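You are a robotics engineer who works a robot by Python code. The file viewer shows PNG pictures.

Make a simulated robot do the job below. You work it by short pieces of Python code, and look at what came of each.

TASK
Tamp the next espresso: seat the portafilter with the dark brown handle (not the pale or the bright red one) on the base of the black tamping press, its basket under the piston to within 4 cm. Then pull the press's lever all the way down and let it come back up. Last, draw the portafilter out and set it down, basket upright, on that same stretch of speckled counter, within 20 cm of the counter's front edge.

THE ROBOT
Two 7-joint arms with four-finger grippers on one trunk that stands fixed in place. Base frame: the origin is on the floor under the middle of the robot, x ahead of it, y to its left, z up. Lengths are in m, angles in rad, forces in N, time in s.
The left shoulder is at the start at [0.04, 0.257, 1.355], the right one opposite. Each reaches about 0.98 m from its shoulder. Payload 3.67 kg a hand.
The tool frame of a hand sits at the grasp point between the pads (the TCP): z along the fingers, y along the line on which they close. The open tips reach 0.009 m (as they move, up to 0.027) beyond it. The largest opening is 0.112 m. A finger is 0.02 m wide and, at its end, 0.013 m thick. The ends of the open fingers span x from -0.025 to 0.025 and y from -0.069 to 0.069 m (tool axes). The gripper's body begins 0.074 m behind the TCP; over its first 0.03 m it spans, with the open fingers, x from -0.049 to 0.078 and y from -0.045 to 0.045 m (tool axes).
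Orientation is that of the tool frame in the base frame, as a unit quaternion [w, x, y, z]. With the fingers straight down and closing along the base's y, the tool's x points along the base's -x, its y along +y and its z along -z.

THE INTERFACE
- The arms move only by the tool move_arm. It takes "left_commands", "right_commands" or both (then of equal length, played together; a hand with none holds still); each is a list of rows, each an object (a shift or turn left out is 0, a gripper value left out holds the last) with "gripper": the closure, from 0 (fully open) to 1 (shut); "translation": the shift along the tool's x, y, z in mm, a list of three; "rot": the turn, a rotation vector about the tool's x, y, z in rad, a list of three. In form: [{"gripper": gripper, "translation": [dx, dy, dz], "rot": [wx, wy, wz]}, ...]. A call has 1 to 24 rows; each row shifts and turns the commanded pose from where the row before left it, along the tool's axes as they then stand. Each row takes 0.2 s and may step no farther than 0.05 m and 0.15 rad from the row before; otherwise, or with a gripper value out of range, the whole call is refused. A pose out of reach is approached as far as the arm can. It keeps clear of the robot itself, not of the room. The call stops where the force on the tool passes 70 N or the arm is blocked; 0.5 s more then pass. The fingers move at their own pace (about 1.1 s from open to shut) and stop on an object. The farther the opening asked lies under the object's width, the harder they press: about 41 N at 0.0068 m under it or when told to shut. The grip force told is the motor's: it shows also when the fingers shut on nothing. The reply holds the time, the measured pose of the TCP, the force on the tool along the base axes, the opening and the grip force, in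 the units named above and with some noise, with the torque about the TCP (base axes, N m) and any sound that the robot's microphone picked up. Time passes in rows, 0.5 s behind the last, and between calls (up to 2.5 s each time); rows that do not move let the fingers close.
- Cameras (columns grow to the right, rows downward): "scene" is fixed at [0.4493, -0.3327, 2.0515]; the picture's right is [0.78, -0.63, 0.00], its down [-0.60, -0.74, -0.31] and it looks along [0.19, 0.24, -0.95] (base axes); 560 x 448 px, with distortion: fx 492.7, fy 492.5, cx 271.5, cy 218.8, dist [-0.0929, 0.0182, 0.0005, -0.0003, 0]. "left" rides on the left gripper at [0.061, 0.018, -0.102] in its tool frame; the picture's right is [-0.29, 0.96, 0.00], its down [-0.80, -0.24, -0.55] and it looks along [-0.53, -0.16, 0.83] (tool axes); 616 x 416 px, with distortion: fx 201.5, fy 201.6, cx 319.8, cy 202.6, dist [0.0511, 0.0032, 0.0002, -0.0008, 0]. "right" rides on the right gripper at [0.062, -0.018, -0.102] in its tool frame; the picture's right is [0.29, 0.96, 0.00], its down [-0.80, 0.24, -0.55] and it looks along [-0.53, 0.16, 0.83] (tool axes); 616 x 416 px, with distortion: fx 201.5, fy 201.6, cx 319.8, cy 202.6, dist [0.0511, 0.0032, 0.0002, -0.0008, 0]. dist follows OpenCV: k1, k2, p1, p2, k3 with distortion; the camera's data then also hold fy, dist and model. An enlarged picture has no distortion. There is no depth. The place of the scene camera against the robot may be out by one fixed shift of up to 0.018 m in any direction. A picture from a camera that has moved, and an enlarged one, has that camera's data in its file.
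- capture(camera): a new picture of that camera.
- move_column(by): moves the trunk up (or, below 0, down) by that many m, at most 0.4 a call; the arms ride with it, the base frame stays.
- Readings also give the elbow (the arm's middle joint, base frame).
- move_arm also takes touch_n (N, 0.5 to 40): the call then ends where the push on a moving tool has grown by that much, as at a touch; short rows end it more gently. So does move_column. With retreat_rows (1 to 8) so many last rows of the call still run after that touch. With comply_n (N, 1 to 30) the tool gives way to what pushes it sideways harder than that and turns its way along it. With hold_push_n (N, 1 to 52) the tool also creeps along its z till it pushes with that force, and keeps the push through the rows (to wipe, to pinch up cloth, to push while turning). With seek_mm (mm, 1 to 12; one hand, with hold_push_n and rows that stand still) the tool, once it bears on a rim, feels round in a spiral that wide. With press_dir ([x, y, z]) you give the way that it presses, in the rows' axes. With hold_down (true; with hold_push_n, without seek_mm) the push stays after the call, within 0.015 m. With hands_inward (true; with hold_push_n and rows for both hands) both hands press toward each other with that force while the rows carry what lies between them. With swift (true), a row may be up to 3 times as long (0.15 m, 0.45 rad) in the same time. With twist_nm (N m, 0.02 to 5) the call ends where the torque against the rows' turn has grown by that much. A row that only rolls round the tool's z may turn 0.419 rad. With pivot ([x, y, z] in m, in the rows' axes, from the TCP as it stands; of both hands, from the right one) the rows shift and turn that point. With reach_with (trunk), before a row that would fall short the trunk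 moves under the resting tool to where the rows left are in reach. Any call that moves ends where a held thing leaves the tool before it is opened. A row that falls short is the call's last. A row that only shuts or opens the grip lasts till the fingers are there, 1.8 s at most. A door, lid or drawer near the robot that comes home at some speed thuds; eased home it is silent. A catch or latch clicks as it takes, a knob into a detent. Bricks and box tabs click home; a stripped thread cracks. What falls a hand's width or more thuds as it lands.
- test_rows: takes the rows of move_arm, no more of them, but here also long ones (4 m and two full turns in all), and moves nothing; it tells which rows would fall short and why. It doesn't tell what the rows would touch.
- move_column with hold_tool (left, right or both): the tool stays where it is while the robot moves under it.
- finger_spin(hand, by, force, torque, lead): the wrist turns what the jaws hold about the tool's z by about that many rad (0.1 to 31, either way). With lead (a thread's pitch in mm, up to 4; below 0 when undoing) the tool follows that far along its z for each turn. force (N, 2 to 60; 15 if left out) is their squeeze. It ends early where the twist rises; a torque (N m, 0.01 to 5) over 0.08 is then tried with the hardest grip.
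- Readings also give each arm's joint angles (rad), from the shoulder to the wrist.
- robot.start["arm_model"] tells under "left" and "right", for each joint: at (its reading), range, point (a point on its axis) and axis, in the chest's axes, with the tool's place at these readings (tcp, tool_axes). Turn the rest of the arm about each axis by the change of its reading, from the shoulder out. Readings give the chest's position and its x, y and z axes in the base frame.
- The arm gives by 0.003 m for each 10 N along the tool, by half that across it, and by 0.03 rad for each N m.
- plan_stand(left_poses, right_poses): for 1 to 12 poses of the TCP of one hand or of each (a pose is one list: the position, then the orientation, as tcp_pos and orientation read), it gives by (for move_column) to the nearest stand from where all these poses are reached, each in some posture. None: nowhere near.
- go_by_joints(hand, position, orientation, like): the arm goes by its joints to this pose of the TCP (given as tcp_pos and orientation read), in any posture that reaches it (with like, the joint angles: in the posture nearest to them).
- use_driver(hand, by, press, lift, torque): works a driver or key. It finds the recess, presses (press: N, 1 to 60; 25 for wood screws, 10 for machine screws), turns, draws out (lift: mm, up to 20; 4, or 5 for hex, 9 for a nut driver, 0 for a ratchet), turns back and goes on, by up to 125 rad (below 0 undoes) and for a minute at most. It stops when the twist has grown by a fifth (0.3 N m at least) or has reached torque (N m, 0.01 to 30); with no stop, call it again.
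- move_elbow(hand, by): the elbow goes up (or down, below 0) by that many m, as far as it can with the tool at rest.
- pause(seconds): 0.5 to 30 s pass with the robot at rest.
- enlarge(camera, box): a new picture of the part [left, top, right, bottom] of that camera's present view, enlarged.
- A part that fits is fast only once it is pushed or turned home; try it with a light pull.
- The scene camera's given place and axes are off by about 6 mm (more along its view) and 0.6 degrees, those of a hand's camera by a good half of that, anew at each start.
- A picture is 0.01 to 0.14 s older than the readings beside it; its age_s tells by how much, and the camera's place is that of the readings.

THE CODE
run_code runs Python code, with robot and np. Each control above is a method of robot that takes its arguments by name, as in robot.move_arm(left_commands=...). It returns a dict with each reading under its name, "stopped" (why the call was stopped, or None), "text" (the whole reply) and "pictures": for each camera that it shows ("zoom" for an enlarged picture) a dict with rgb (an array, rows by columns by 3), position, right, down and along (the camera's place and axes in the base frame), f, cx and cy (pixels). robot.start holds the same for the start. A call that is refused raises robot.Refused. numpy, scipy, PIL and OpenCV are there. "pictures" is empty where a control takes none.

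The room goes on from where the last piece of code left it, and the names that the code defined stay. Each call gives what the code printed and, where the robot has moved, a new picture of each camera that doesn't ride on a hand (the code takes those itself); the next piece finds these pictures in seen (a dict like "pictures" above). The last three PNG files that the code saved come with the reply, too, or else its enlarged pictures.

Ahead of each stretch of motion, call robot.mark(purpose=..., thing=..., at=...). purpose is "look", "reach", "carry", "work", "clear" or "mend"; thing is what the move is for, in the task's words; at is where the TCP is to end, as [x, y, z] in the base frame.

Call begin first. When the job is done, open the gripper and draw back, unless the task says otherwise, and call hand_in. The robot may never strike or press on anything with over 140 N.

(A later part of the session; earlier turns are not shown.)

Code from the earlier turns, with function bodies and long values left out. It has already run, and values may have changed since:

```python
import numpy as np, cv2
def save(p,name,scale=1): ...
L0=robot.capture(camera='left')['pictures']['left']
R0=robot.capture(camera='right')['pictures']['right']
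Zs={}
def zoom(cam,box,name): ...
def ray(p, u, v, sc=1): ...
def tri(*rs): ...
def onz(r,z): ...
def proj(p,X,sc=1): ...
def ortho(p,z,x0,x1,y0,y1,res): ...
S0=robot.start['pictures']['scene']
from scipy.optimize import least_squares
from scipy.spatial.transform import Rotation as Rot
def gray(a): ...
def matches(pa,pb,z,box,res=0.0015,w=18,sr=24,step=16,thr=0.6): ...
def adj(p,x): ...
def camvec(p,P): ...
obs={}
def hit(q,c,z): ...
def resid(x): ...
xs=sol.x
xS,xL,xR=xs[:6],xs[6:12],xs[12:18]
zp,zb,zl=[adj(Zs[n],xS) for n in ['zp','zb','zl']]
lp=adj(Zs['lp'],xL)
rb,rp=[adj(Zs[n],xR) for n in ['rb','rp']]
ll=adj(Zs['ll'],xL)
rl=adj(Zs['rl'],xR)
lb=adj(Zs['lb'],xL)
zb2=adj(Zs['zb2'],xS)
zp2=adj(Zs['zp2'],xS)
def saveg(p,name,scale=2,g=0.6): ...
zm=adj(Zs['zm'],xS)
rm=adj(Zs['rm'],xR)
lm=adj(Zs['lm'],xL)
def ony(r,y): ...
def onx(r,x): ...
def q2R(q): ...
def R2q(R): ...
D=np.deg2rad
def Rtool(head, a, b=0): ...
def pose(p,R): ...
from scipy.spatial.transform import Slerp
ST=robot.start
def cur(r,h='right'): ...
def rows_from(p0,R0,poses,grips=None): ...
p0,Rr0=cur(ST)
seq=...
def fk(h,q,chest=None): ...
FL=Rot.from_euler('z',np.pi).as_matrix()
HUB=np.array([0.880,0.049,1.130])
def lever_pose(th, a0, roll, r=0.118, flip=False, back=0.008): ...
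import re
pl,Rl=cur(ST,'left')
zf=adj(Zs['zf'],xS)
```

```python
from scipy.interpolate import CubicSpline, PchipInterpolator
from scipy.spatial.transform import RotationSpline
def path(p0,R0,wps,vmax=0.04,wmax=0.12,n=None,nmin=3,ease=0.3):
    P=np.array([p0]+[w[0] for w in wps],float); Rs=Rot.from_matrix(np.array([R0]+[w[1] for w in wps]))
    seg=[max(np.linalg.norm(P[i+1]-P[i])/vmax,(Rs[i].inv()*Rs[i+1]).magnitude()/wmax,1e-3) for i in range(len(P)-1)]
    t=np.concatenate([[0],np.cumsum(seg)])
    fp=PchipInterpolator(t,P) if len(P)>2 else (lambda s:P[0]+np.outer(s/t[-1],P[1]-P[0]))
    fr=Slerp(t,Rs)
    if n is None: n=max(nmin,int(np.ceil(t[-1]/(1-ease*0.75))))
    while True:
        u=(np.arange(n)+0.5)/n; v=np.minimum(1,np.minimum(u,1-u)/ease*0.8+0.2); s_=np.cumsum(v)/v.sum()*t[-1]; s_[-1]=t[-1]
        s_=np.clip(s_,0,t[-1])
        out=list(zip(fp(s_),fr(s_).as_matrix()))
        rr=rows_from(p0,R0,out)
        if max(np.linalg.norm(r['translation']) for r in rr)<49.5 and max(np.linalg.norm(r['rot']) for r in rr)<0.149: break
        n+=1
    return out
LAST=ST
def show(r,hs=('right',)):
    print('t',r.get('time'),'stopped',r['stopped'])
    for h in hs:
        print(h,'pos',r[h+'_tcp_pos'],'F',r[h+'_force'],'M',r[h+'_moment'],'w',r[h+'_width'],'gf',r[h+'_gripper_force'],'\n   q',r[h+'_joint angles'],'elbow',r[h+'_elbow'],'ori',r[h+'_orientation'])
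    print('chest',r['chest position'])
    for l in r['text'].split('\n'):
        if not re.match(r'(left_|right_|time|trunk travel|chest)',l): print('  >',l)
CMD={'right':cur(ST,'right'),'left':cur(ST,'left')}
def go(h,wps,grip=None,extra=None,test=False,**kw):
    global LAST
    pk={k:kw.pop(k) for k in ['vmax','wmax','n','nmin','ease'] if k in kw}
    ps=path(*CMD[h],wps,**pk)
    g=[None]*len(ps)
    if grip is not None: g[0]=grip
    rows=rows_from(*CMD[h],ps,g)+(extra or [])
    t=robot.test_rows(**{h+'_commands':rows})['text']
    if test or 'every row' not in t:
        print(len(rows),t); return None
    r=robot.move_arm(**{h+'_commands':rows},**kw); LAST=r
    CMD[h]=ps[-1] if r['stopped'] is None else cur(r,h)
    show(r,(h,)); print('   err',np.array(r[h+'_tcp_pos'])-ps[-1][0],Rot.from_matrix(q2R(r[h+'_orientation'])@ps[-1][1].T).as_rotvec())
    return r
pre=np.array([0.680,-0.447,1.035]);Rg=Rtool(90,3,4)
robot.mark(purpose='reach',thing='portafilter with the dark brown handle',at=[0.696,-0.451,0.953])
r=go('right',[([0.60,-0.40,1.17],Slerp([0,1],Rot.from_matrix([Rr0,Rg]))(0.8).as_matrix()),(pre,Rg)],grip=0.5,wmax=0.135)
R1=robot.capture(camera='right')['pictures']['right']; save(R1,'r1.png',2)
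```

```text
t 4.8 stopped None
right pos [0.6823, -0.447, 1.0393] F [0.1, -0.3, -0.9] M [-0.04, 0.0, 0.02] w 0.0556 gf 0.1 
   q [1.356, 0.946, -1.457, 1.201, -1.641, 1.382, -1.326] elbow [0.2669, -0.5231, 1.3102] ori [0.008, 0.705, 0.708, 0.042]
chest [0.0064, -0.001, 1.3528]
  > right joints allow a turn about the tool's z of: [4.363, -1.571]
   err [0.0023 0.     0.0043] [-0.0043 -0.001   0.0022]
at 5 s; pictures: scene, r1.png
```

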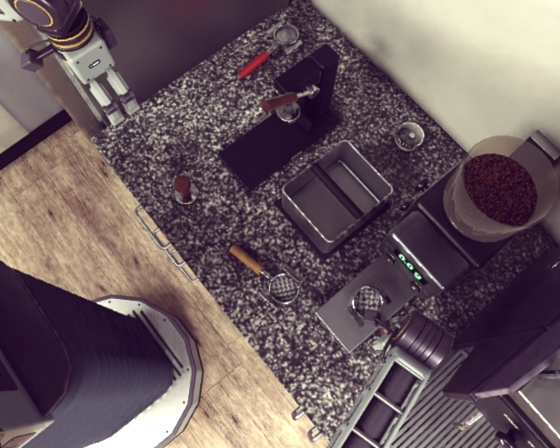

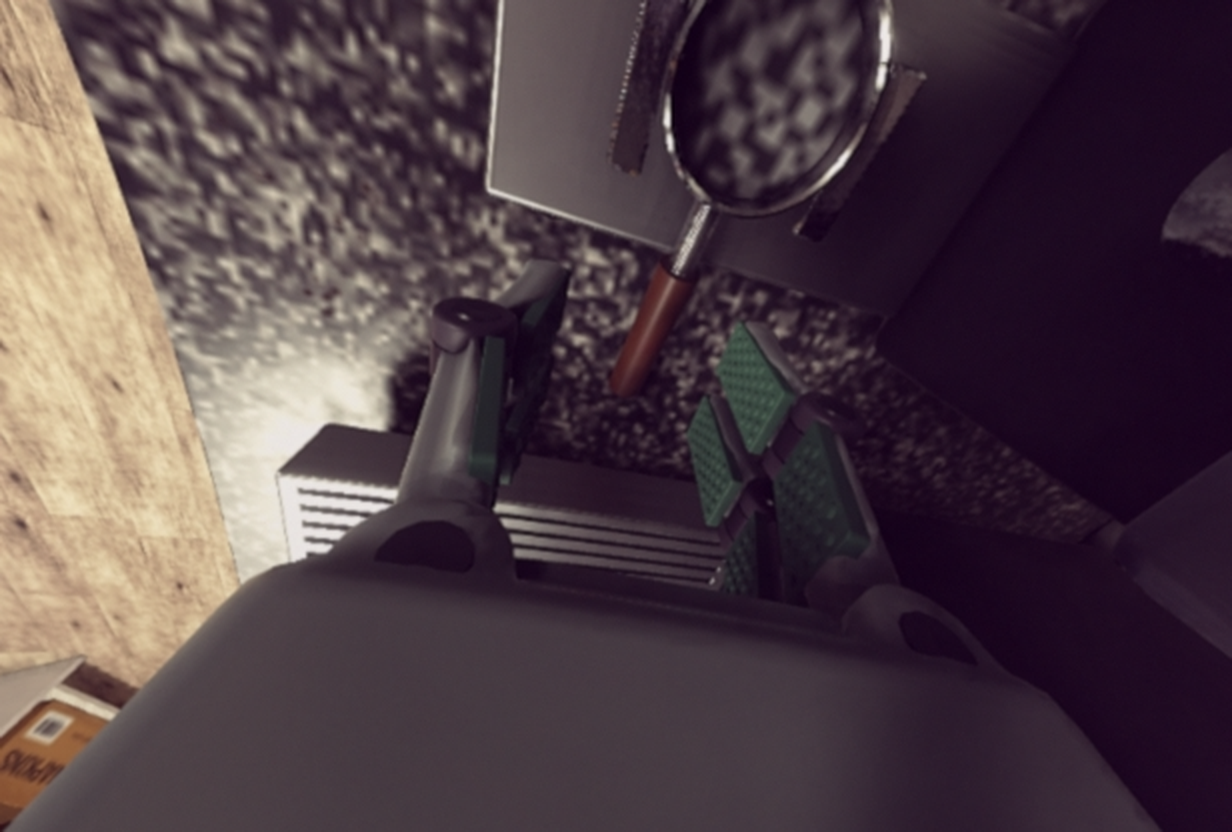

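```python
def basis(p):
    B=np.array([p['right'],p['down'],p['along']],float).T
    U,_,Vt=np.linalg.svd(B); return U@Vt
def adjc(p,x):
    q=dict(p);B=basis(p)
    q['position']=np.array(p['position'])+B@x[:3]; B=B@Rot.from_rotvec(x[3:6]).as_matrix()
    q['right'],q['down'],q['along']=B[:,0],B[:,1],B[:,2]; return q
XC={'S':np.concatenate([basis(S0).T@xS[:3],basis(S0).T@xS[3:]]),'L':np.concatenate([basis(L0).T@xL[:3],basis(L0).T@xL[3:]]),'R':np.concatenate([basis(R0).T@xR[:3],basis(R0).T@xR[3:]])}
ZC=xs[18]
VIEWS={'S0':S0,'L0':L0,'R0':R0,'R1':R1}
OBS={('S0','L0'):obs['SL'],('S0','R0'):obs['SR'],('L0','R0'):obs['LR']}
def addpair(a,b,box,**kw):
    pa,pb=adjc(VIEWS[a],XC[a[0]]),adjc(VIEWS[b],XC[b[0]])
    m=matches(pa,pb,ZC,box,**kw)
    if not m: print(a,b,'none'); return
    d=np.array([k[1]-k[0] for k in m]); print(a,b,len(m),np.median(d,0),d.std(0))
    OBS[(a,b)]=(camvec(pa,np.array([k[0] for k in m])),camvec(pb,np.array([k[1] for k in m])))
def bundle():
    global ZC,VADJ
    names=list(VIEWS)
    def views(x):
        return {n:adjc(VIEWS[n],x[{'S':0,'L':6,'R':12}[n[0]]:][:6]+(x[19+6*i:25+6*i] if n[0]!='S' else 0)) for i,n in enumerate(names)}
    def res(x):
        q=views(x);z=x[18];r=[]
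        for (a,b),(ca,cb) in OBS.items():
            r.append(((hit(q[a],ca,z)-hit(q[b],cb,z))[:,:2]/0.0007*min(1,np.sqrt(60/len(ca)))).ravel())
        r.append(x[0:3]/0.011); r.append(x[3:6]/0.007)
        for k in (6,12): r.append(x[k:k+3]/0.0022); r.append(x[k+3:k+6]/0.005)
        e=x[19:].reshape(-1,6); r.append((e[:,:3]/0.0005).ravel()); r.append((e[:,3:]/0.0012).ravel())
        return np.concatenate(r)
    x0=np.concatenate([XC['S'],XC['L'],XC['R'],[ZC],np.zeros(6*len(names))])
    so=least_squares(res,x0,loss='soft_l1',x_scale=0.01);x=so.x
    XC['S'],XC['L'],XC['R'],ZC=x[:6],x[6:12],x[12:18],x[18]
    VADJ=views(x)
    print(XC,'ZC',ZC,'+-',np.sqrt(np.diag(np.linalg.inv(so.jac.T@so.jac)))[18],'medres',np.median(np.abs(so.fun)))
bx=(0.40,0.9,-0.7,-0.2)
addpair('S0','R1',bx,thr=0.5,step=10);addpair('R0','R1',bx,thr=0.5,step=10);addpair('L0','R1',bx,thr=0.5,step=10)
bundle()
zoom('right',[270,100,410,240],'r1z'); saveg(Zs['r1z'],'r1z.png',2,0.7)
```

```text
S0 R1 198 [ 0.0103 -0.0077  0.    ] [0.0084 0.0065 0.    ]
R0 R1 59 [ 0.0124 -0.0076  0.    ] [0.0173 0.0138 0.    ]
L0 R1 119 [ 0.0115 -0.0079  0.    ] [0.0102 0.0097 0.    ]
{'S': array([ 0.0129,  0.1767,  0.506 , -0.    ,  0.0004,  0.0021]), 'L': array([-0.5185,  0.1468,  0.037 , -0.    ,  0.0003, -0.0015]), 'R': array([-0.1505,  0.1187, -0.0004, -0.0001,  0.    ,  0.0002])} ZC 1.4994909642509988 +- 0.005493970096591082 medres 0.013105966071234756
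r1z (417, 616, 3) {'position': array([ 0.6553, -0.3905,  1.1428]), 'right': array([0.953 , 0.2918, 0.082 ]), 'down': array([ 0.2052, -0.8202,  0.534 ]), 'along': array([ 0.2231, -0.492 , -0.8415]), 'f': 606.8, 'cx': 248.0, 'cy': 304.7, 'age_s': 0.041}
at 5 s; pictures: r1z.png
```

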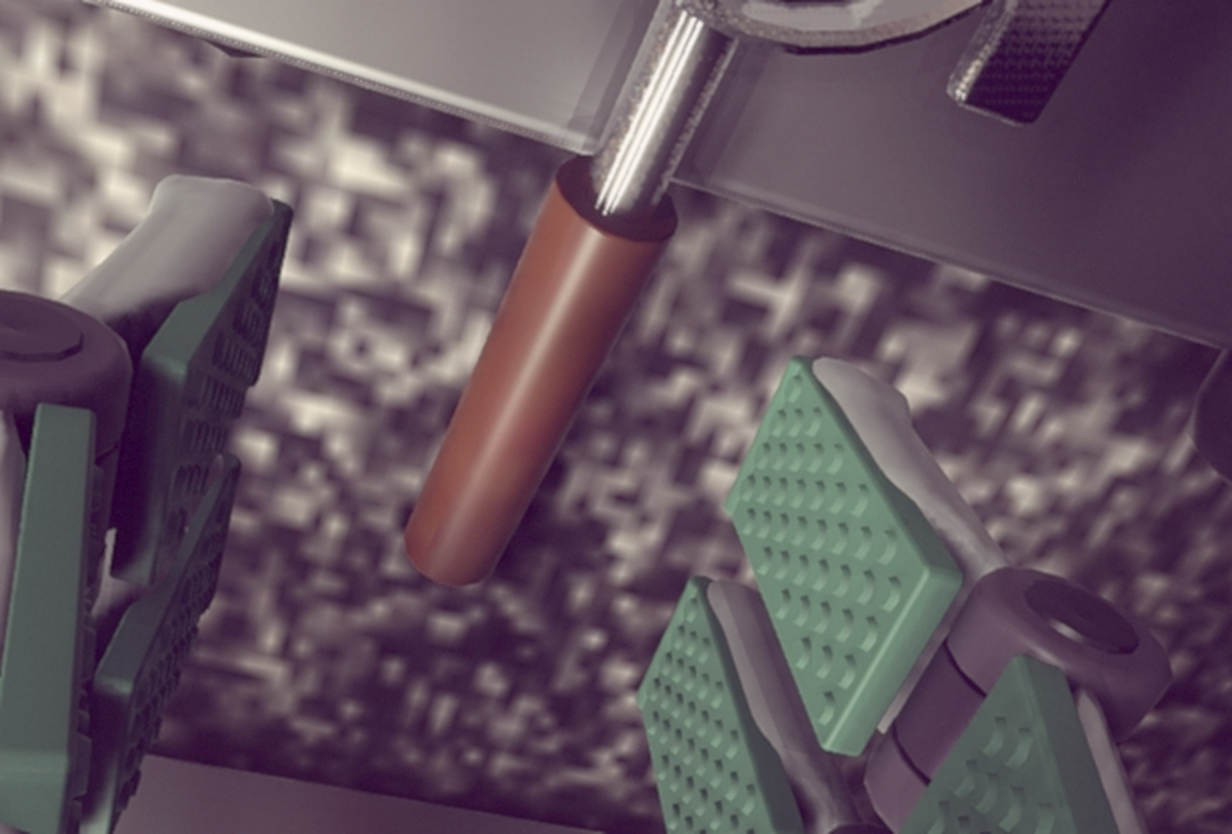

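```python
XC={'S':np.concatenate([basis(S0).T@xS[:3],basis(S0).T@xS[3:]]),'L':np.concatenate([basis(L0).T@xL[:3],basis(L0).T@xL[3:]]),'R':np.concatenate([basis(R0).T@xR[:3],basis(R0).T@xR[3:]])}
ZC=0.91; OBS={}; VADJ={}
def addpair(a,b,box,**kw):
    pa=VADJ.get(a) or adjc(VIEWS[a],XC[a[0]]); pb=VADJ.get(b) or adjc(VIEWS[b],XC[b[0]])
    m=matches(pa,pb,ZC,box,**kw)
    if len(m)<8: print(a,b,'none'); return
    A=np.array([k[0] for k in m]);B=np.array([k[1] for k in m])
    ok=(A[:,0]>0.475)
    A,B=A[ok],B[ok]
    H,inl=cv2.findHomography(A[:,:2]*1000,B[:,:2]*1000,cv2.RANSAC,0.9); inl=inl.ravel()>0
    A,B=A[inl],B[inl];d=B-A; print(a,b,len(m),inl.sum(),np.median(d,0),d.std(0))
    OBS[(a,b)]=(camvec(pa,A),camvec(pb,B))
def bundle():
    global ZC,VADJ
    names=list(VIEWS)
    def views(x):
        return {n:adjc(VIEWS[n],x[{'S':0,'L':6,'R':12}[n[0]]:][:6]+(x[19+6*i:25+6*i] if n[0]!='S' else 0)) for i,n in enumerate(names)}
    def res(x):
        q=views(x);z=x[18];r=[]
        for (a,b),(ca,cb) in OBS.items():
            w=min(1,np.sqrt(60/len(ca)))
            for (u,cu,v,cv_) in ((a,ca,b,cb),(b,cb,a,ca)):
                c=camvec(q[v],hit(q[u],cu,z)); c/=np.linalg.norm(c,axis=1)[:,None]
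                n_=np.linalg.norm(cv_,axis=1)[:,None]
                r.append(((c-cv_/n_)*n_/0.0006*w).ravel())
        r.append(x[0:3]/0.011); r.append(x[3:6]/0.007)
        for k in (6,12): r.append(x[k:k+3]/0.0022); r.append(x[k+3:k+6]/0.005)
        e=x[19:].reshape(-1,6); r.append((e[:,:3]/0.0007).ravel()); r.append((e[:,3:]/0.002).ravel())
        return np.concatenate(r)
    x0=np.concatenate([XC['S'],XC['L'],XC['R'],[ZC],np.zeros(6*len(names))])
    so=least_squares(res,x0,x_scale=0.01);x=so.x
    XC['S'],XC['L'],XC['R'],ZC=x[:6],x[6:12],x[12:18],x[18]
    VADJ=views(x)
    print(XC,'ZC',ZC,'+-',np.sqrt(np.diag(np.linalg.inv(so.jac.T@so.jac)))[18],'medres',np.median(np.abs(so.fun)),'cost',so.cost)
    print(x[19:].reshape(-1,6))
def allpairs():
    for a,b in (('S0','L0'),('S0','R0'),('L0','R0')): addpair(a,b,(0.40,1.15,-0.7,0.5),thr=0.55)
    for a in ('S0','R0','L0'): addpair(a,'R1',bx,thr=0.55,step=8)
allpairs();bundle();allpairs();bundle()
```

```text
S0 L0 446 432 [ 0.     -0.0001  0.    ] [0.0002 0.0002 0.    ]
S0 R0 261 241 [ 0. -0.  0.] [0.0003 0.0002 0.    ]
L0 R0 220 204 [0.     0.0002 0.    ] [0.0002 0.0002 0.    ]
S0 R1 305 265 [ 0.0103 -0.0078  0.    ] [0.0014 0.0008 0.    ]
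R0 R1 81 51 [ 0.0125 -0.008   0.    ] [0.0017 0.0008 0.    ]
L0 R1 169 141 [ 0.0117 -0.0078  0.    ] [0.0011 0.0008 0.    ]
{'S': array([ 0.0188,  0.009 ,  0.0047, -0.0062, -0.0069,  0.0096]), 'L': array([-0.0005,  0.0005,  0.0022,  0.0013,  0.0022, -0.0026]), 'R': array([ 0.0003, -0.0009, -0.0029,  0.0068,  0.0054,  0.0025])} ZC 0.9021621307115363 +- 0.0019452146624000133 medres 0.05273974550499948 cost 132.81466044922095
[[ 0.     -0.     -0.     -0.     -0.      0.    ]
 [-0.0001  0.      0.0002  0.0002  0.0003 -0.0004]
 [ 0.0001  0.0001 -0.0004 -0.0013  0.0041 -0.0008]
 [-0.     -0.0002  0.0001  0.0024 -0.0033  0.0012]]
S0 L0 468 453 [-0.  0.  0.] [0.0002 0.0002 0.    ]
S0 R0 271 250 [-0.  0.  0.] [0.0003 0.0002 0.    ]
L0 R0 225 209 [ 0. -0.  0.] [0.0002 0.0002 0.    ]
S0 R1 324 264 [-0.      0.0001  0.    ] [0.0003 0.0003 0.    ]
R0 R1 80 44 [-0.0001  0.      0.    ] [0.0005 0.0002 0.    ]
L0 R1 186 154 [-0.  0.  0.] [0.0002 0.0002 0.    ]
{'S': array([ 0.0187,  0.0098,  0.0046, -0.0054, -0.0068,  0.0095]), 'L': array([-0.0004,  0.0007,  0.0021,  0.0015,  0.0025, -0.0026]), 'R': array([ 0.0002, -0.001 , -0.0027,  0.007 ,  0.0062,  0.0026])} ZC 0.9018453663522649 +- 0.001947300870945146 medres 0.045223233453040544 cost 110.71725537021187
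[[-0.      0.      0.      0.      0.     -0.    ]
 [-0.      0.0001  0.0002  0.0002  0.0004 -0.0004]
 [ 0.0001  0.0001 -0.0004 -0.0017  0.0038 -0.0009]
 [-0.0001 -0.0002  0.0001  0.0028 -0.0028  0.0014]]
at 5 s; pictures: none, as the robot has not moved
```

```python
def zv(name,view):
    z=dict(Zs[name]);v=VADJ[view]
    for k in ('position','right','down','along'): z[k]=v[k]
    return z
def refresh():
    g=globals()
    for n in ['zp','zb','zl','zb2','zp2','zm','zg','zf']: g[n]=zv(n,'S0')
    for n in ['lp','ll','lr','lb','lm']: g[n]=zv(n,'L0')
    for n in ['rb','rp','rl','rm','rf']: g[n]=zv(n,'R0')
    g['r1z']=zv('r1z','R1')
refresh()
print('handle start',tri(ray(zb2,568,487,2),ray(lb,735,425,2),ray(r1z,617,197,2)))
print('handle end',tri(ray(zb2,787,795,2),ray(lb,432,407,2),ray(r1z,450,549,2)))
print('brown basket',tri(ray(zb,286,160),ray(rb,469,512,2)))
print('tray corner',tri(ray(zb,217,353),ray(rb,358,118,2),ray(VADJ['R1'],489,190,2)))
print('pale rim c',tri(ray(zl,374,290),ray(rl,279,423,2),ray(ll,337,550,2)))
print('pale handle start',tri(ray(zl,263,202),ray(rl,634,397,2),ray(ll,642,368,2)))
print('pale handle end',tri(ray(zl,120,88),ray(rl,1080,401,2),ray(ll,1014,148,2)))
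print('base front right corner',tri(ray(zp,184,419),ray(lp,429,128,2),ray(rp,541,112,2)))
print('base front left corner',tri(ray(zp,106,329),ray(lp,660,64,2)))
print('base back right',tri(ray(zp2,1048,668,2),ray(rp,300,574,2),ray(lp,598,528,2)))
print('lever end',tri(ray(zp2,213,514,2),ray(lp,456,669,2)))
print('lever grip start',tri(ray(zp2,545,410,2),ray(lp,545,692,2)))
print('stop top right',tri(ray(zp2,706,724,2),ray(rp,416,558,2)),'bottom',tri(ray(zp2,690,815,2),ray(rp,412,478,2)))
print('stop bottom left',tri(ray(lp,712,400,2),ray(rp,568,503,2)))
print('piston top',tri(ray(zp2,472,572,2),ray(lp,640,481,2),ray(rp,557,629,2)))
print('tamper top',tri(ray(VADJ['S0'],364,366,2),ray(VADJ['L0'],601,252,2)))
print('panel lower front',tri(ray(zm,610,637,2),ray(rm,157,538,2)))
print('grinder head top front right',tri(ray(zm,603,232,2),ray(lm,320,606,2)))
# fingertips in tool frame
pt,Rt=cur(LAST)
def intool(r,y):
    o,d=r;o=Rt.T@(o-pt);d=Rt.T@d; return (o+d*(y-o[1])/d[1]).round(4)
for uv in [(795,358),(726,510),(692,580),(638,700),(927,567),(822,745)]: print(uv,intool(ray(r1z,*uv,2),0.0278))
```

```text
handle start (array([ 0.7015, -0.4222,  0.9498]), [0.0007, 0.0015, 0.0012])
handle end (array([ 0.701 , -0.5091,  0.9133]), [0.0007, 0.001, 0.0014])
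brown basket (array([ 0.7044, -0.3603,  0.9848]), [0.0006, 0.0006])
tray corner (array([ 0.6114, -0.4173,  0.9296]), [0.0007, 0.0007, 0.0001])
pale rim c (array([ 0.588 , -0.22  ,  0.9549]), [0.0016, 0.0015, 0.0004])
pale handle start (array([ 0.5768, -0.1526,  0.9296]), [0.0014, 0.0014, 0.0003])
pale handle end (array([ 0.5601, -0.0621,  0.9133]), [0.0021, 0.0021, 0.0005])
base front right corner (array([0.6807, 0.028 , 0.9133]), [0.0008, 0.0007, 0.0002])
base front left corner (array([0.6818, 0.1527, 0.9089]), [0.0015, 0.0015])
base back right (array([0.9858, 0.0281, 0.9125]), [0.0016, 0.0017, 0.0004])
lever end (array([0.759 , 0.0488, 1.2004]), [0.001, 0.001])
lever grip start (array([0.8403, 0.0506, 1.1503]), [0.0021, 0.0021])
stop top right (array([0.8926, 0.0478, 0.9664]), [0.0009, 0.0009]) bottom (array([0.8917, 0.0496, 0.923 ]), [0.0022, 0.0022])
stop bottom left (array([0.8903, 0.1288, 0.923 ]), [0.0018, 0.0018])
piston top (array([0.8583, 0.0902, 1.0163]), [0.0017, 0.0011, 0.001])
tamper top (array([0.5583, 0.1203, 0.9735]), [0.0008, 0.0008])
panel lower front (array([ 0.6482, -0.5483,  1.2053]), [0.0031, 0.0031])
grinder head top front right (array([ 0.7689, -0.425 ,  1.2068]), [0.0014, 0.0014])
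(795, 358) [0.0245 0.0278 0.0264]
(726, 510) [0.0043 0.0278 0.0262]
(692, 580) [-0.0066  0.0278  0.0268]
(638, 700) [-0.0263  0.0278  0.0264]
(927, 567) [ 0.0258  0.0278 -0.0211]
(822, 745) [ 0.0064  0.0278 -0.0208]
at 5 s; pictures: none, as the robot has not moved
```

```python
HS=np.array([0.7015,-0.4222,0.9498]);HE=np.array([0.701,-0.5091,0.9133]);hd=(HE-HS)/np.linalg.norm(HE-HS)
G=HS+0.036*hd
pg=G-0.010*Rg[:,2]
print(G,pg)
CMD['right']=cur(LAST)
robot.mark(purpose='reach',thing='portafilter with the dark brown handle',at=[float(v) for v in pg])
r=go('right',[(pg-0.045*Rg[:,2],Rg),(pg,Rg)],vmax=0.025,extra=[{'gripper':1.0}])
R2=robot.capture(camera='right')['pictures']['right']; saveg(R2,'r2.png',2,0.7)
```

```text
[ 0.7013 -0.4554  0.9359] [ 0.7006 -0.4559  0.9458]
t 7.5 stopped None
right pos [0.6997, -0.4555, 0.9454] F [-1.0, 0.7, 0.2] M [-0.05, 0.1, 0.06] w 0.0217 gf 40.1 
   q [1.237, 0.813, -1.466, 0.953, -1.632, 1.251, -1.442] elbow [0.2912, -0.4907, 1.2705] ori [0.003, 0.706, 0.707, 0.041]
chest [0.0063, -0.0007, 1.3528]
  > right joints allow a turn about the tool's z of: [4.363, -1.396]
   err [-0.0009  0.0004 -0.0004] [ 0.0014  0.0076 -0.0002]
at 8 s; pictures: scene, r2.png
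```

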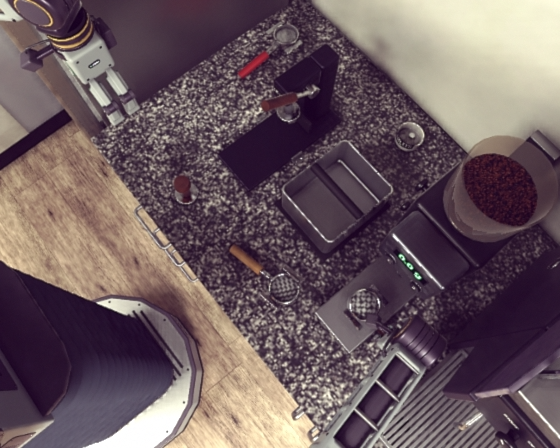

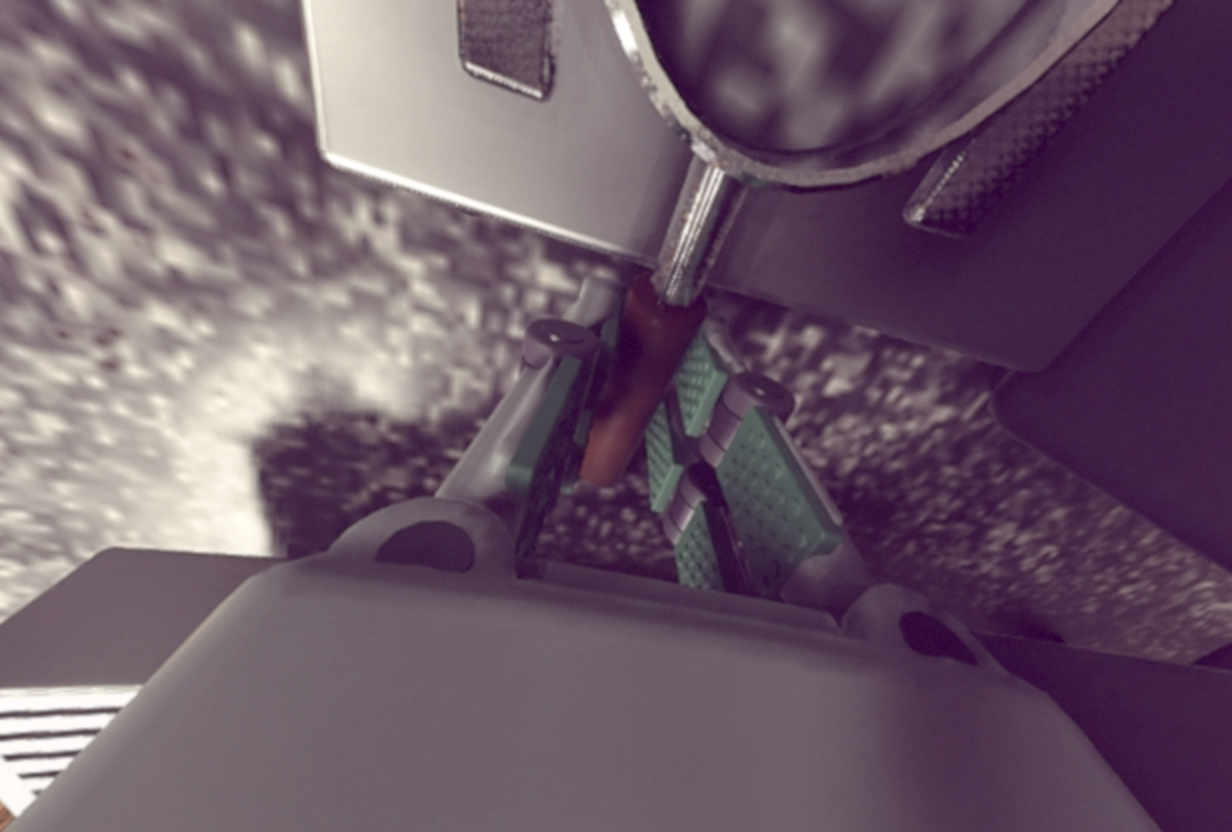

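```python
zoom('scene',[335,275,428,368],'zb3'); zb3=zv('zb3','S0'); save(Zs['zb3'],'zb3.png',2)
RG=LAST
R2a=adjc(R2,XC['R'])
```

```text
zb3 (445, 560, 3) {'position': array([ 0.4493, -0.3327,  2.0515]), 'right': array([ 0.7787, -0.6274,  0.    ]), 'down': array([-0.5972, -0.7411, -0.3068]), 'along': array([ 0.1925,  0.2389, -0.9518]), 'f': 2298.4, 'cx': -240.3, 'cy': -263.1, 'age_s': 0.066}
at 8 s; pictures: zb3.png
```

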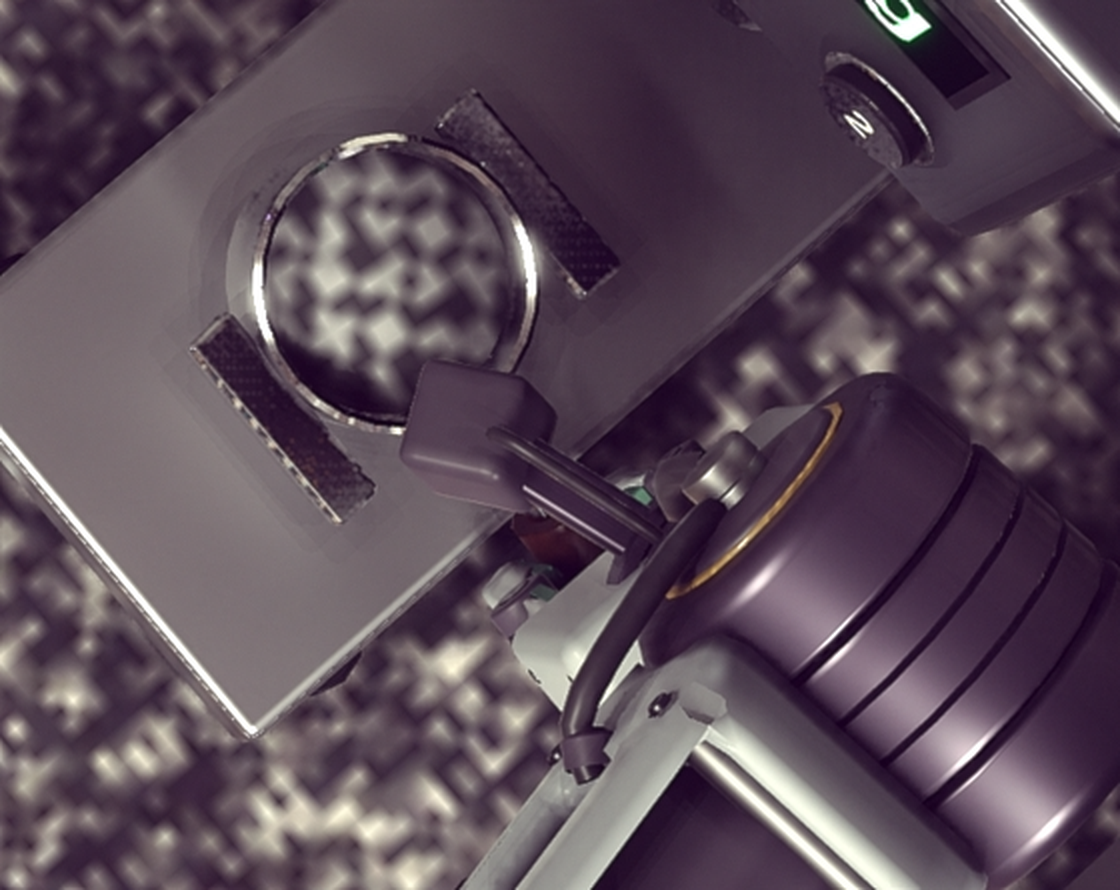

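```python
PM={'rim':[0,0,0],'hs':[-0.068,0,-0.0253],'he':[-0.160,0,-0.0416],'LF':[0.0195,0.044,-0.005],'LB':[-0.0325,0.044,-0.005],'RF':[0.0195,-0.044,-0.005],'RB':[-0.0325,-0.044,-0.005]}
def fitpose(ob,p,R,free=False):
    keys=list(PM)
    def res(x):
        Rm=Rot.from_rotvec(x[3:6]).as_matrix()@R; r=[]
        for k,(o,d) in ob:
            X=p+x[:3]+Rm@(np.array(PM[k])); r.append(np.cross(X-o,d))
        return np.concatenate(r)
    so=least_squares(res,np.zeros(6),x_scale=0.01)
    Rm=Rot.from_rotvec(so.x[3:6]).as_matrix()@R
    print('fit',p+so.x[:3],'ZYX deg',Rot.from_matrix(Rm).as_euler('ZYX',degrees=True),'res mm',np.linalg.norm(so.fun.reshape(-1,3),axis=1)*1000)
    return p+so.x[:3],Rm
Rz=lambda a:Rot.from_euler('z',a,degrees=True).as_matrix()
# pale one
fitpose([('rim',ray(zl,374,290)),('rim',ray(rl,279,423,2)),('rim',ray(ll,337,550,2)),('hs',ray(zl,263,202)),('hs',ray(rl,634,397,2)),('hs',ray(ll,642,368,2)),('he',ray(zl,120,88)),('he',ray(rl,1080,401,2)),('he',ray(ll,1014,148,2)),('RB',ray(zl,255,318)),('RB',ray(rl,472,213,2)),('RB',ray(ll,303,291,2)),('RF',ray(zl,344,393)),('RF',ray(rl,187,190,2)),('RF',ray(ll,118,403,2)),('LB',ray(zl,382,171)),('LB',ray(rl,438,623,2)),('LF',ray(zl,470,244)),('LF',ray(rl,174,600,2))],np.array([0.588,-0.22,0.955]),Rz(-80))
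# brown before
fitpose([('rim',ray(zb2,422,257,2)),('rim',ray(rb,469,512,2)),('hs',ray(zb2,568,487,2)),('hs',ray(r1z,617,197,2)),('he',ray(zb2,787,795,2)),('he',ray(r1z,450,549,2)),('LF',ray(zb2,214,310,2)),('LF',ray(rb,553,407,2)),('LB',ray(zb2,355,492,2)),('LB',ray(rb,390,348,2)),('RF',ray(zb2,508,70,2)),('RF',ray(rb,524,634,2)),('RB',ray(zb2,646,247,2)),('RB',ray(rb,372,578,2))],np.array([0.704,-0.36,0.985]),Rz(90))
pB,RB=fitpose([('rim',ray(zb3,394,283,2)),('LF',ray(zb3,192,349,2)),('LB',ray(zb3,338,523,2)),('RF',ray(zb3,476,91,2)),('RB',ray(zb3,620,264,2)),('LB',ray(R2a,462,64,2)),('RB',ray(R2a,968,234,2)),('hs',ray(R2a,667,295,2)),('he',ray(R2a,599,472,2))],np.array([0.70,-0.36,0.985]),Rz(90))
pt,Rt=cur(RG)
inh_p,inh_R=Rt.T@(pB-pt),Rt.T@RB
print(inh_p, Rt.T@(pB+RB@PM['hs']-pt),Rt.T@(pB+RB@PM['he']-pt))
```

```text
fit [ 0.588  -0.2196  0.9552] ZYX deg [-79.5076  -0.123    1.9198] res mm [2.0123 1.0393 0.3556 1.3139 1.4439 0.5114 2.0167 2.2333 0.2865 0.9991 1.7182 0.6291 1.1243 1.2749 0.6411 1.6058 1.9898 1.8576 1.3051]
fit [ 0.7038 -0.3604  0.9852] ZYX deg [ 89.0455 -11.5209  -0.9236] res mm [1.0681 0.9075 0.963  0.1561 1.2004 0.8366 1.2341 0.657  1.1232 1.018  1.1787 1.8466 0.7101 2.4644]
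fit [ 0.6948 -0.3617  0.9848] ZYX deg [ 91.5866 -11.1398  -1.846 ] res mm [0.1867 1.2912 0.7794 1.1787 0.5879 0.576  0.6554 1.7299 0.683 ]
[ 0.0958 -0.0025 -0.0346] [ 0.0321 -0.0023  0.0001] [-0.0567 -0.0014  0.0292]
at 8 s; pictures: none, as the robot has not moved
```

```python
def PF(p,head,pitch=0,roll=0): return np.array(p,float),Rot.from_euler('ZYX',[head,pitch,roll],degrees=True).as_matrix()
def tool_for(pf):
    R=pf[1]@inh_R.T; return pf[0]-R@inh_p,R
wps=[tool_for(PF([0.690,-0.357,1.015],91.5,-9.5,-1.5)),tool_for(PF([0.655,-0.30,1.06],80,-2)),tool_for(PF([0.650,-0.10,1.06],45,0)),tool_for(PF([0.70,0.06,1.04],18,-3)),tool_for(PF([0.742,0.085,0.990],12,-4))]
for w in wps: print(w[0],w[0]-0.2215*w[1][:,2])
CMD['right']=cur(LAST)
robot.mark(purpose='carry',thing='portafilter with the dark brown handle',at=[float(v) for v in wps[-1][0]-[0,0,0.02]])
r=go('right',wps,vmax=0.038,wmax=0.12)
R3=robot.capture(camera='right')['pictures']['right']; saveg(R3,'r3.png',2,0.7)
L3=robot.capture(camera='left')['pictures']['left']; saveg(L3,'l3.png',2,0.7)
```

```text
[ 0.6947 -0.4519  0.9783] [ 0.682  -0.4574  1.1993]
[ 0.6394 -0.3977  1.0359] [ 0.6366 -0.3732  1.256 ]
[ 0.5806 -0.1717  1.0394] [ 0.5978 -0.1446  1.2585]
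[0.6068 0.028  1.0142] [0.6235 0.0408 1.2347]
[0.6464 0.063  0.9625] [0.6606 0.0732 1.1833]
t 13.1 stopped None
right pos [0.6466, 0.0627, 0.961] F [0.2, -0.1, -4.9] M [-0.04, 0.32, -0.01] w 0.0217 gf 40.4 
   q [1.264, -0.037, -1.491, 0.824, -1.843, 1.492, 0.677] elbow [0.3786, -0.2138, 1.2544] ori [0.016, 0.995, 0.095, -0.031]
chest [0.0079, 0.0015, 1.3556]
  > right joints allow a turn about the tool's z of: [2.269, -3.665]
   err [ 0.0002 -0.0003 -0.0015] [ 0.0083 -0.0054 -0.0003]
at 13 s; pictures: scene, r3.png, l3.png
```

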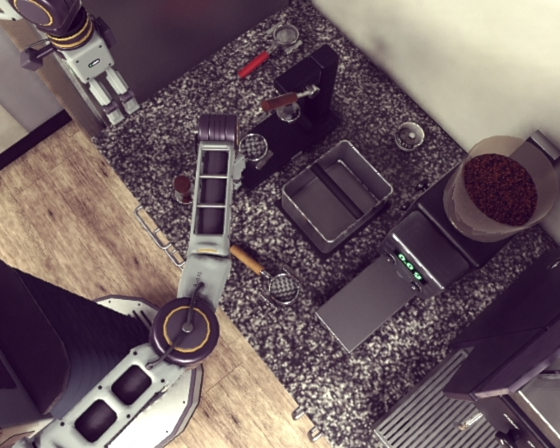

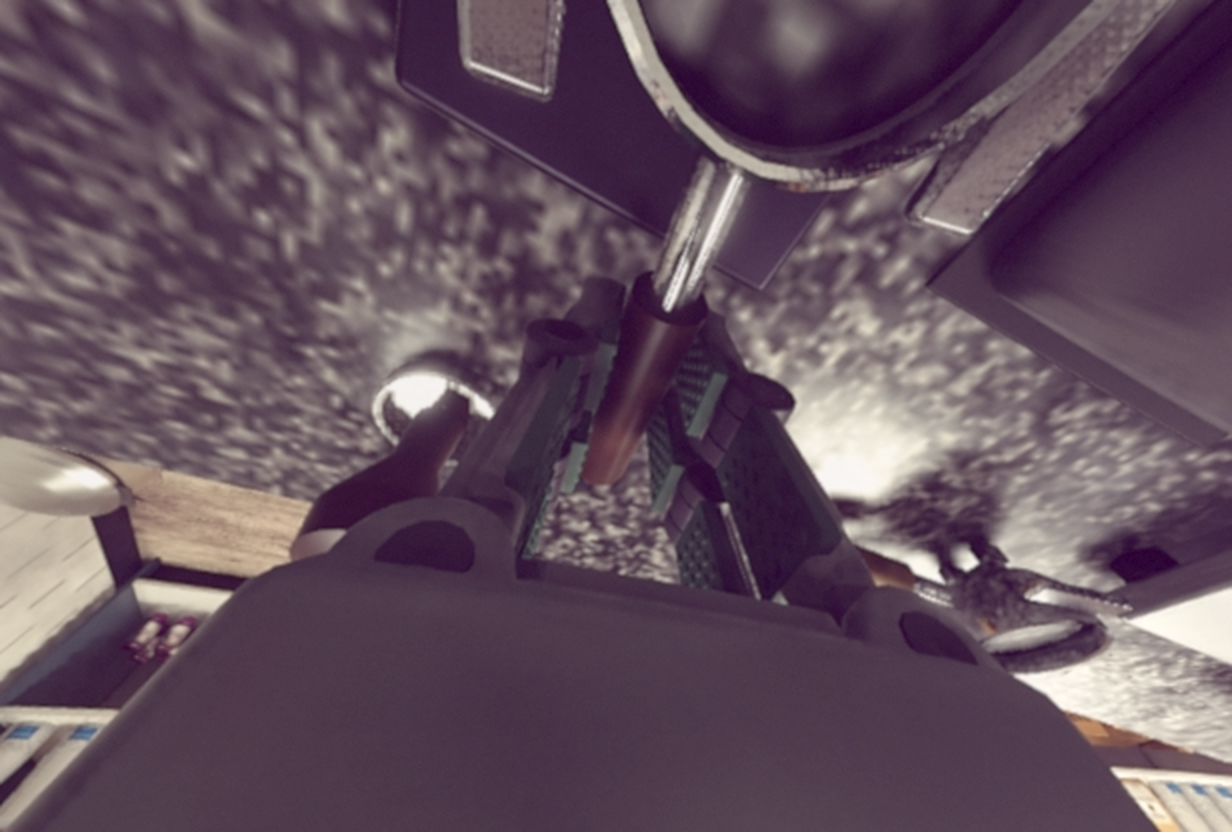

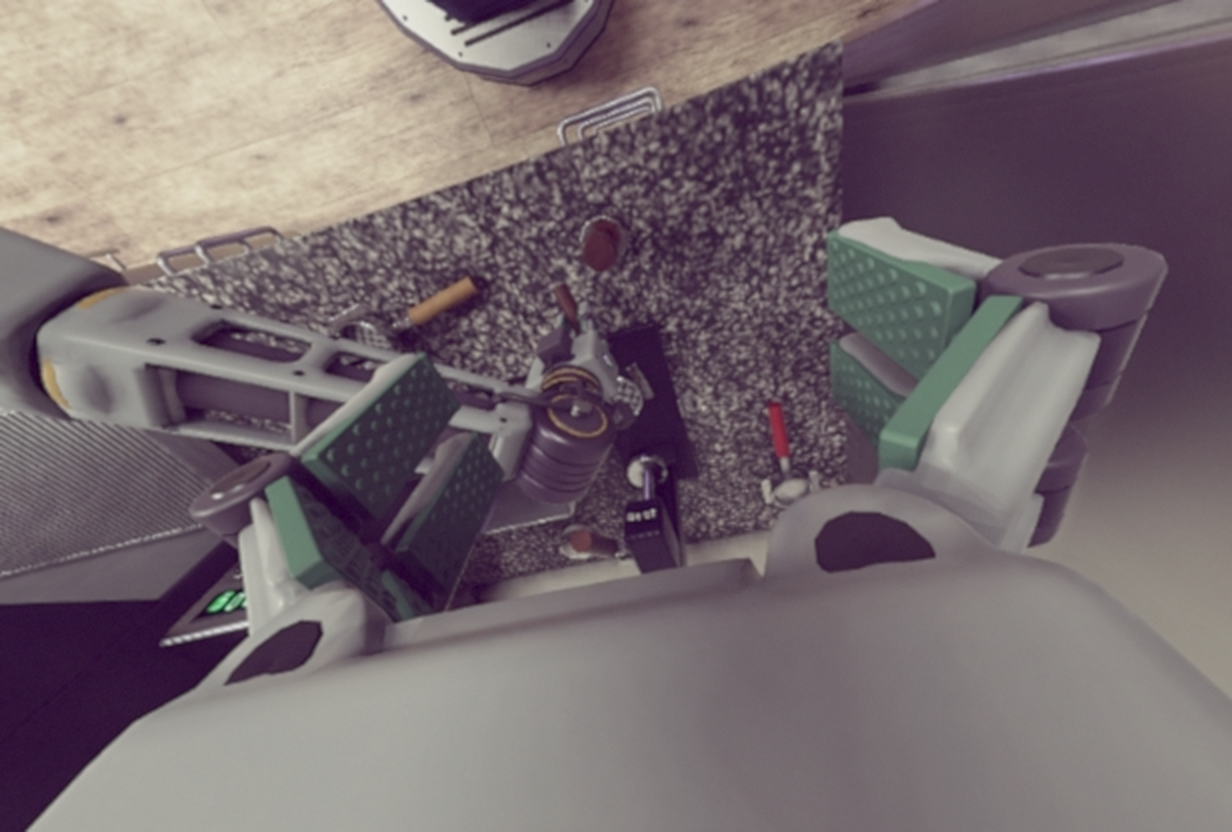

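```python
VIEWS['R3']=R3
for a in ('S0','L0'): addpair(a,'R3',(0.42,0.9,-0.2,0.42),thr=0.55,step=8)
bundle();refresh()
zoom('right',[450,255,580,345],'r3s'); saveg(Zs['r3s'],'r3s.png',2,0.7)
zoom('right',[180,0,440,170],'r3b'); saveg(Zs['r3b'],'r3b.png',2,0.6)
print('base FR',tri(ray(VADJ['R3'],762,288,2),ray(lp,429,128,2),ray(rp,541,112,2)))
print('base FL',tri(ray(VADJ['R3'],400,82,2),ray(lp,660,64,2)))
```

```text
S0 R3 272 221 [0.0049 0.0019 0.    ] [0.001  0.0014 0.    ]
L0 R3 286 224 [0.0049 0.002  0.    ] [0.001  0.0015 0.    ]
{'S': array([ 0.0191,  0.0079,  0.0031, -0.006 , -0.0058,  0.0115]), 'L': array([ 0.0017,  0.0015,  0.0031,  0.0012,  0.0013, -0.0011]), 'R': array([ 0.001 , -0.0002, -0.0019,  0.0063,  0.0047,  0.0042])} ZC 0.900070344231362 +- 0.001674061940288109 medres 0.049113393280698754 cost 142.40854607205205
[[ 0.     -0.     -0.     -0.     -0.     -0.    ]
 [ 0.0002  0.0002  0.0003  0.0002  0.0002 -0.0002]
 [-0.0001  0.0001 -0.0006 -0.0009  0.0037 -0.0008]
 [ 0.0002 -0.0007  0.0007  0.0032 -0.0023  0.0018]
 [-0.      0.0006 -0.0002 -0.0012 -0.0007 -0.0003]]
r3s (417, 616, 3) {'position': array([0.7104, 0.0965, 1.0586]), 'right': array([ 0.4641, -0.8857,  0.0085]), 'down': array([-0.7036, -0.3628,  0.611 ]), 'along': array([-0.538 , -0.2896, -0.7916]), 'f': 956.2, 'cx': -559.8, 'cy': -229.6, 'age_s': 0.031}
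r3b (417, 616, 3) {'position': array([0.7104, 0.0965, 1.0586]), 'right': array([ 0.4641, -0.8857,  0.0085]), 'down': array([-0.7036, -0.3628,  0.611 ]), 'along': array([-0.538 , -0.2896, -0.7916]), 'f': 488.1, 'cx': 329.7, 'cy': 480.7, 'age_s': 0.031}
base FR (array([0.683 , 0.0282, 0.9129]), [0.0011, 0.0011, 0.0004])
base FL (array([0.6828, 0.1538, 0.913 ]), [0.0011, 0.0011])
at 13 s; pictures: r3s.png, r3b.png
```

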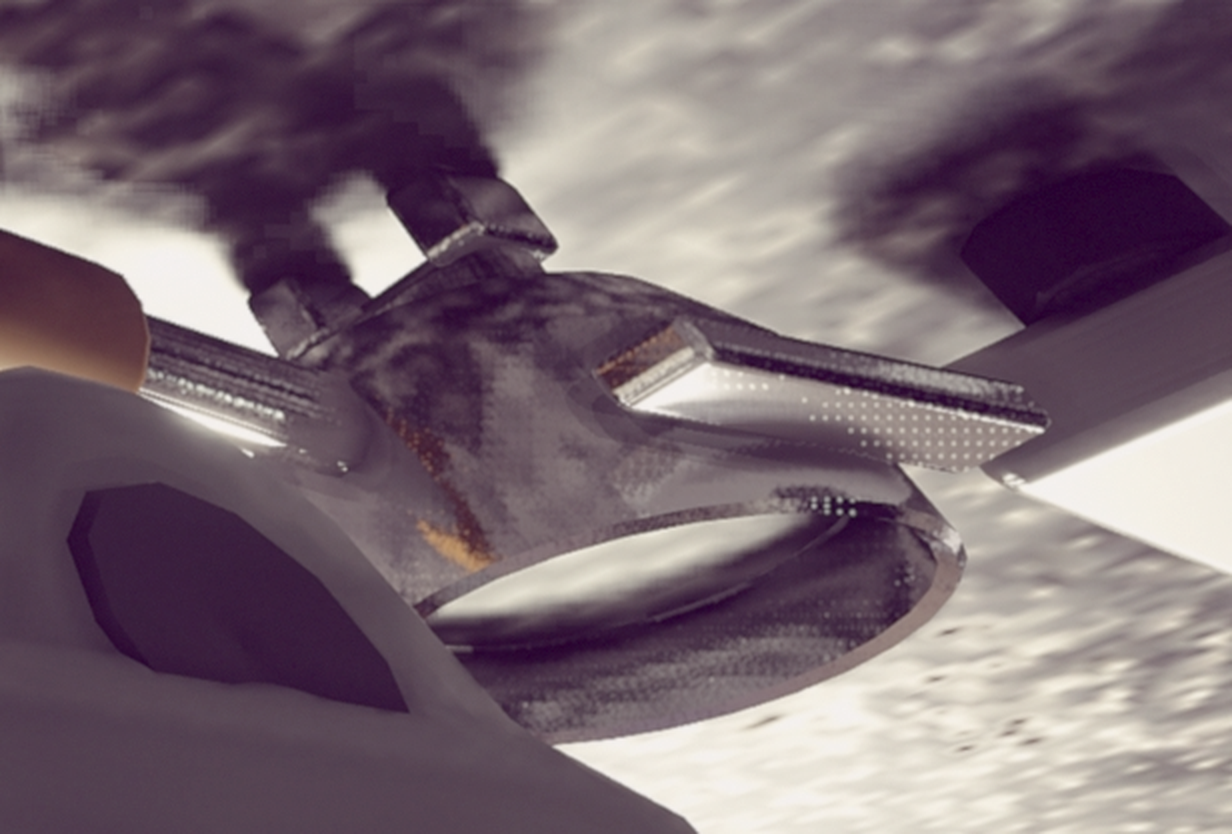

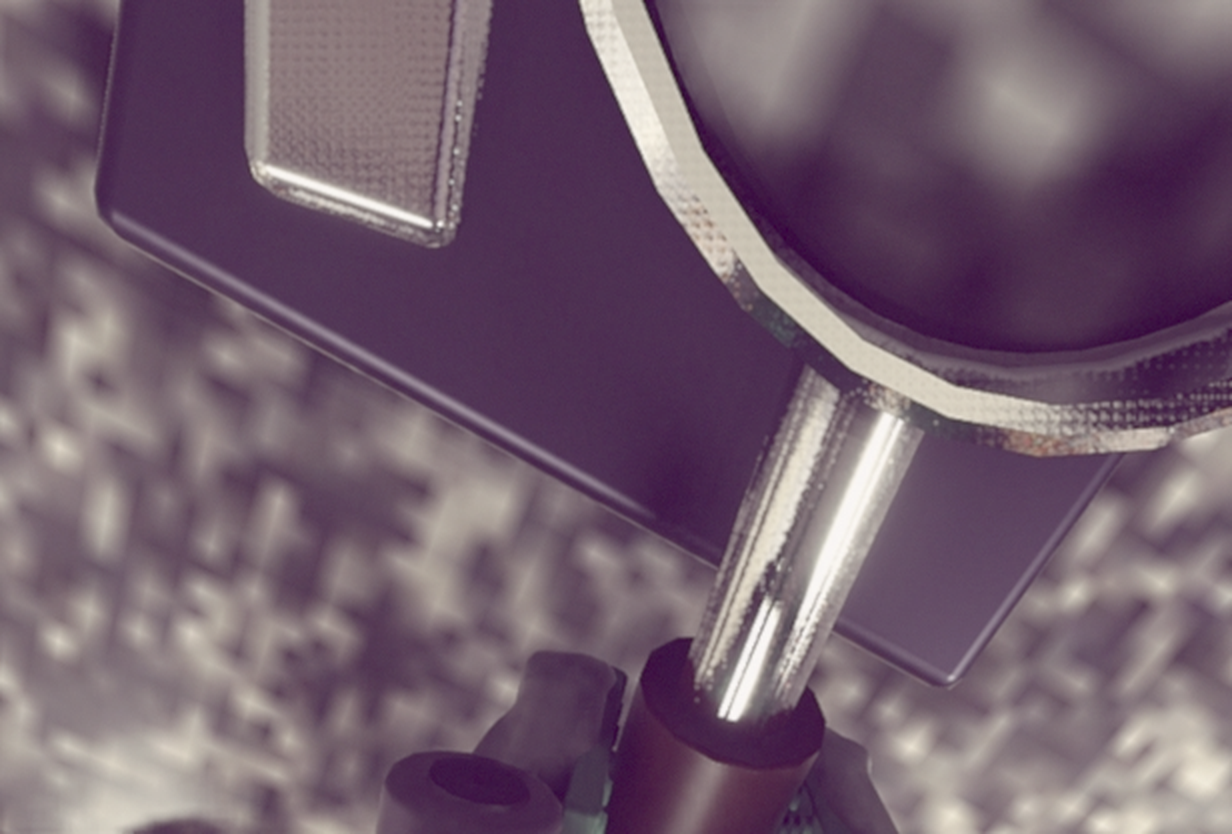

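```python
CMD['right']=cur(LAST)
tgt=tool_for(PF([0.742,0.085,0.9625],12,-4.8))
print(tgt[0],CMD['right'][0])
r=go('right',[tgt],vmax=0.005,touch_n=3.5)
```

```text
[0.6468 0.0631 0.9336] [0.6466 0.0627 0.961 ]
t 15.1 stopped stopped in row 8 (right hand): the force on the tool changed by as much as was asked; the commanded pose now lies on the row's line, as far along as the tool got
right pos [0.6458, 0.0645, 0.9411] F [-0.3, 0.3, -4.8] M [-0.1, 0.32, -0.05] w 0.0217 gf 40.0 
   q [1.243, -0.058, -1.513, 0.789, -1.862, 1.457, 0.674] elbow [0.3722, -0.2035, 1.2458] ori [0.022, 0.995, 0.095, -0.024]
chest [0.0078, 0.0016, 1.3556]
  > right joints allow a turn about the tool's z of: [2.443, -3.665]
  > stopped in row 8 (right hand): the force on the tool changed by as much as was asked; the commanded pose now lies on the row's line, as far along as the tool got
   err [-0.001   0.0014  0.0075] [-0.0052 -0.0068  0.0003]
at 15 s; pictures: scene
```

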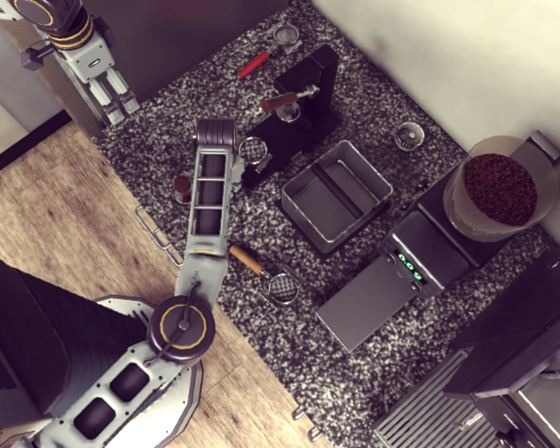

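```python
pt,Rt=cur(LAST); pB=pt+Rt@inh_p; RB=Rt@inh_R
print(pB,Rot.from_matrix(RB).as_euler('ZYX',degrees=True),'handle end',pB+RB@PM['he'],'spouts',pB+RB@[0,0.02,-0.053],pB+RB@[0,-0.02,-0.053])
for sx in(-1,1):
    for sy in (-1,1): print(pt+Rt@[0.025*sx,0.024*sy,0.027])
R4=robot.capture(camera='right')['pictures']['right']; saveg(R4,'r4.png',2,0.7)
```

```text
[0.7408 0.0866 0.9705] [12.0514 -5.119  -0.3722] handle end [0.5886 0.0538 0.9148] spouts [0.7413 0.1068 0.9176] [0.7497 0.0677 0.9179]
[0.6155 0.082  0.9145]
[0.6247 0.035  0.9164]
[0.6646 0.0914 0.9119]
[0.6737 0.0444 0.9138]
at 15 s; pictures: r4.png
```

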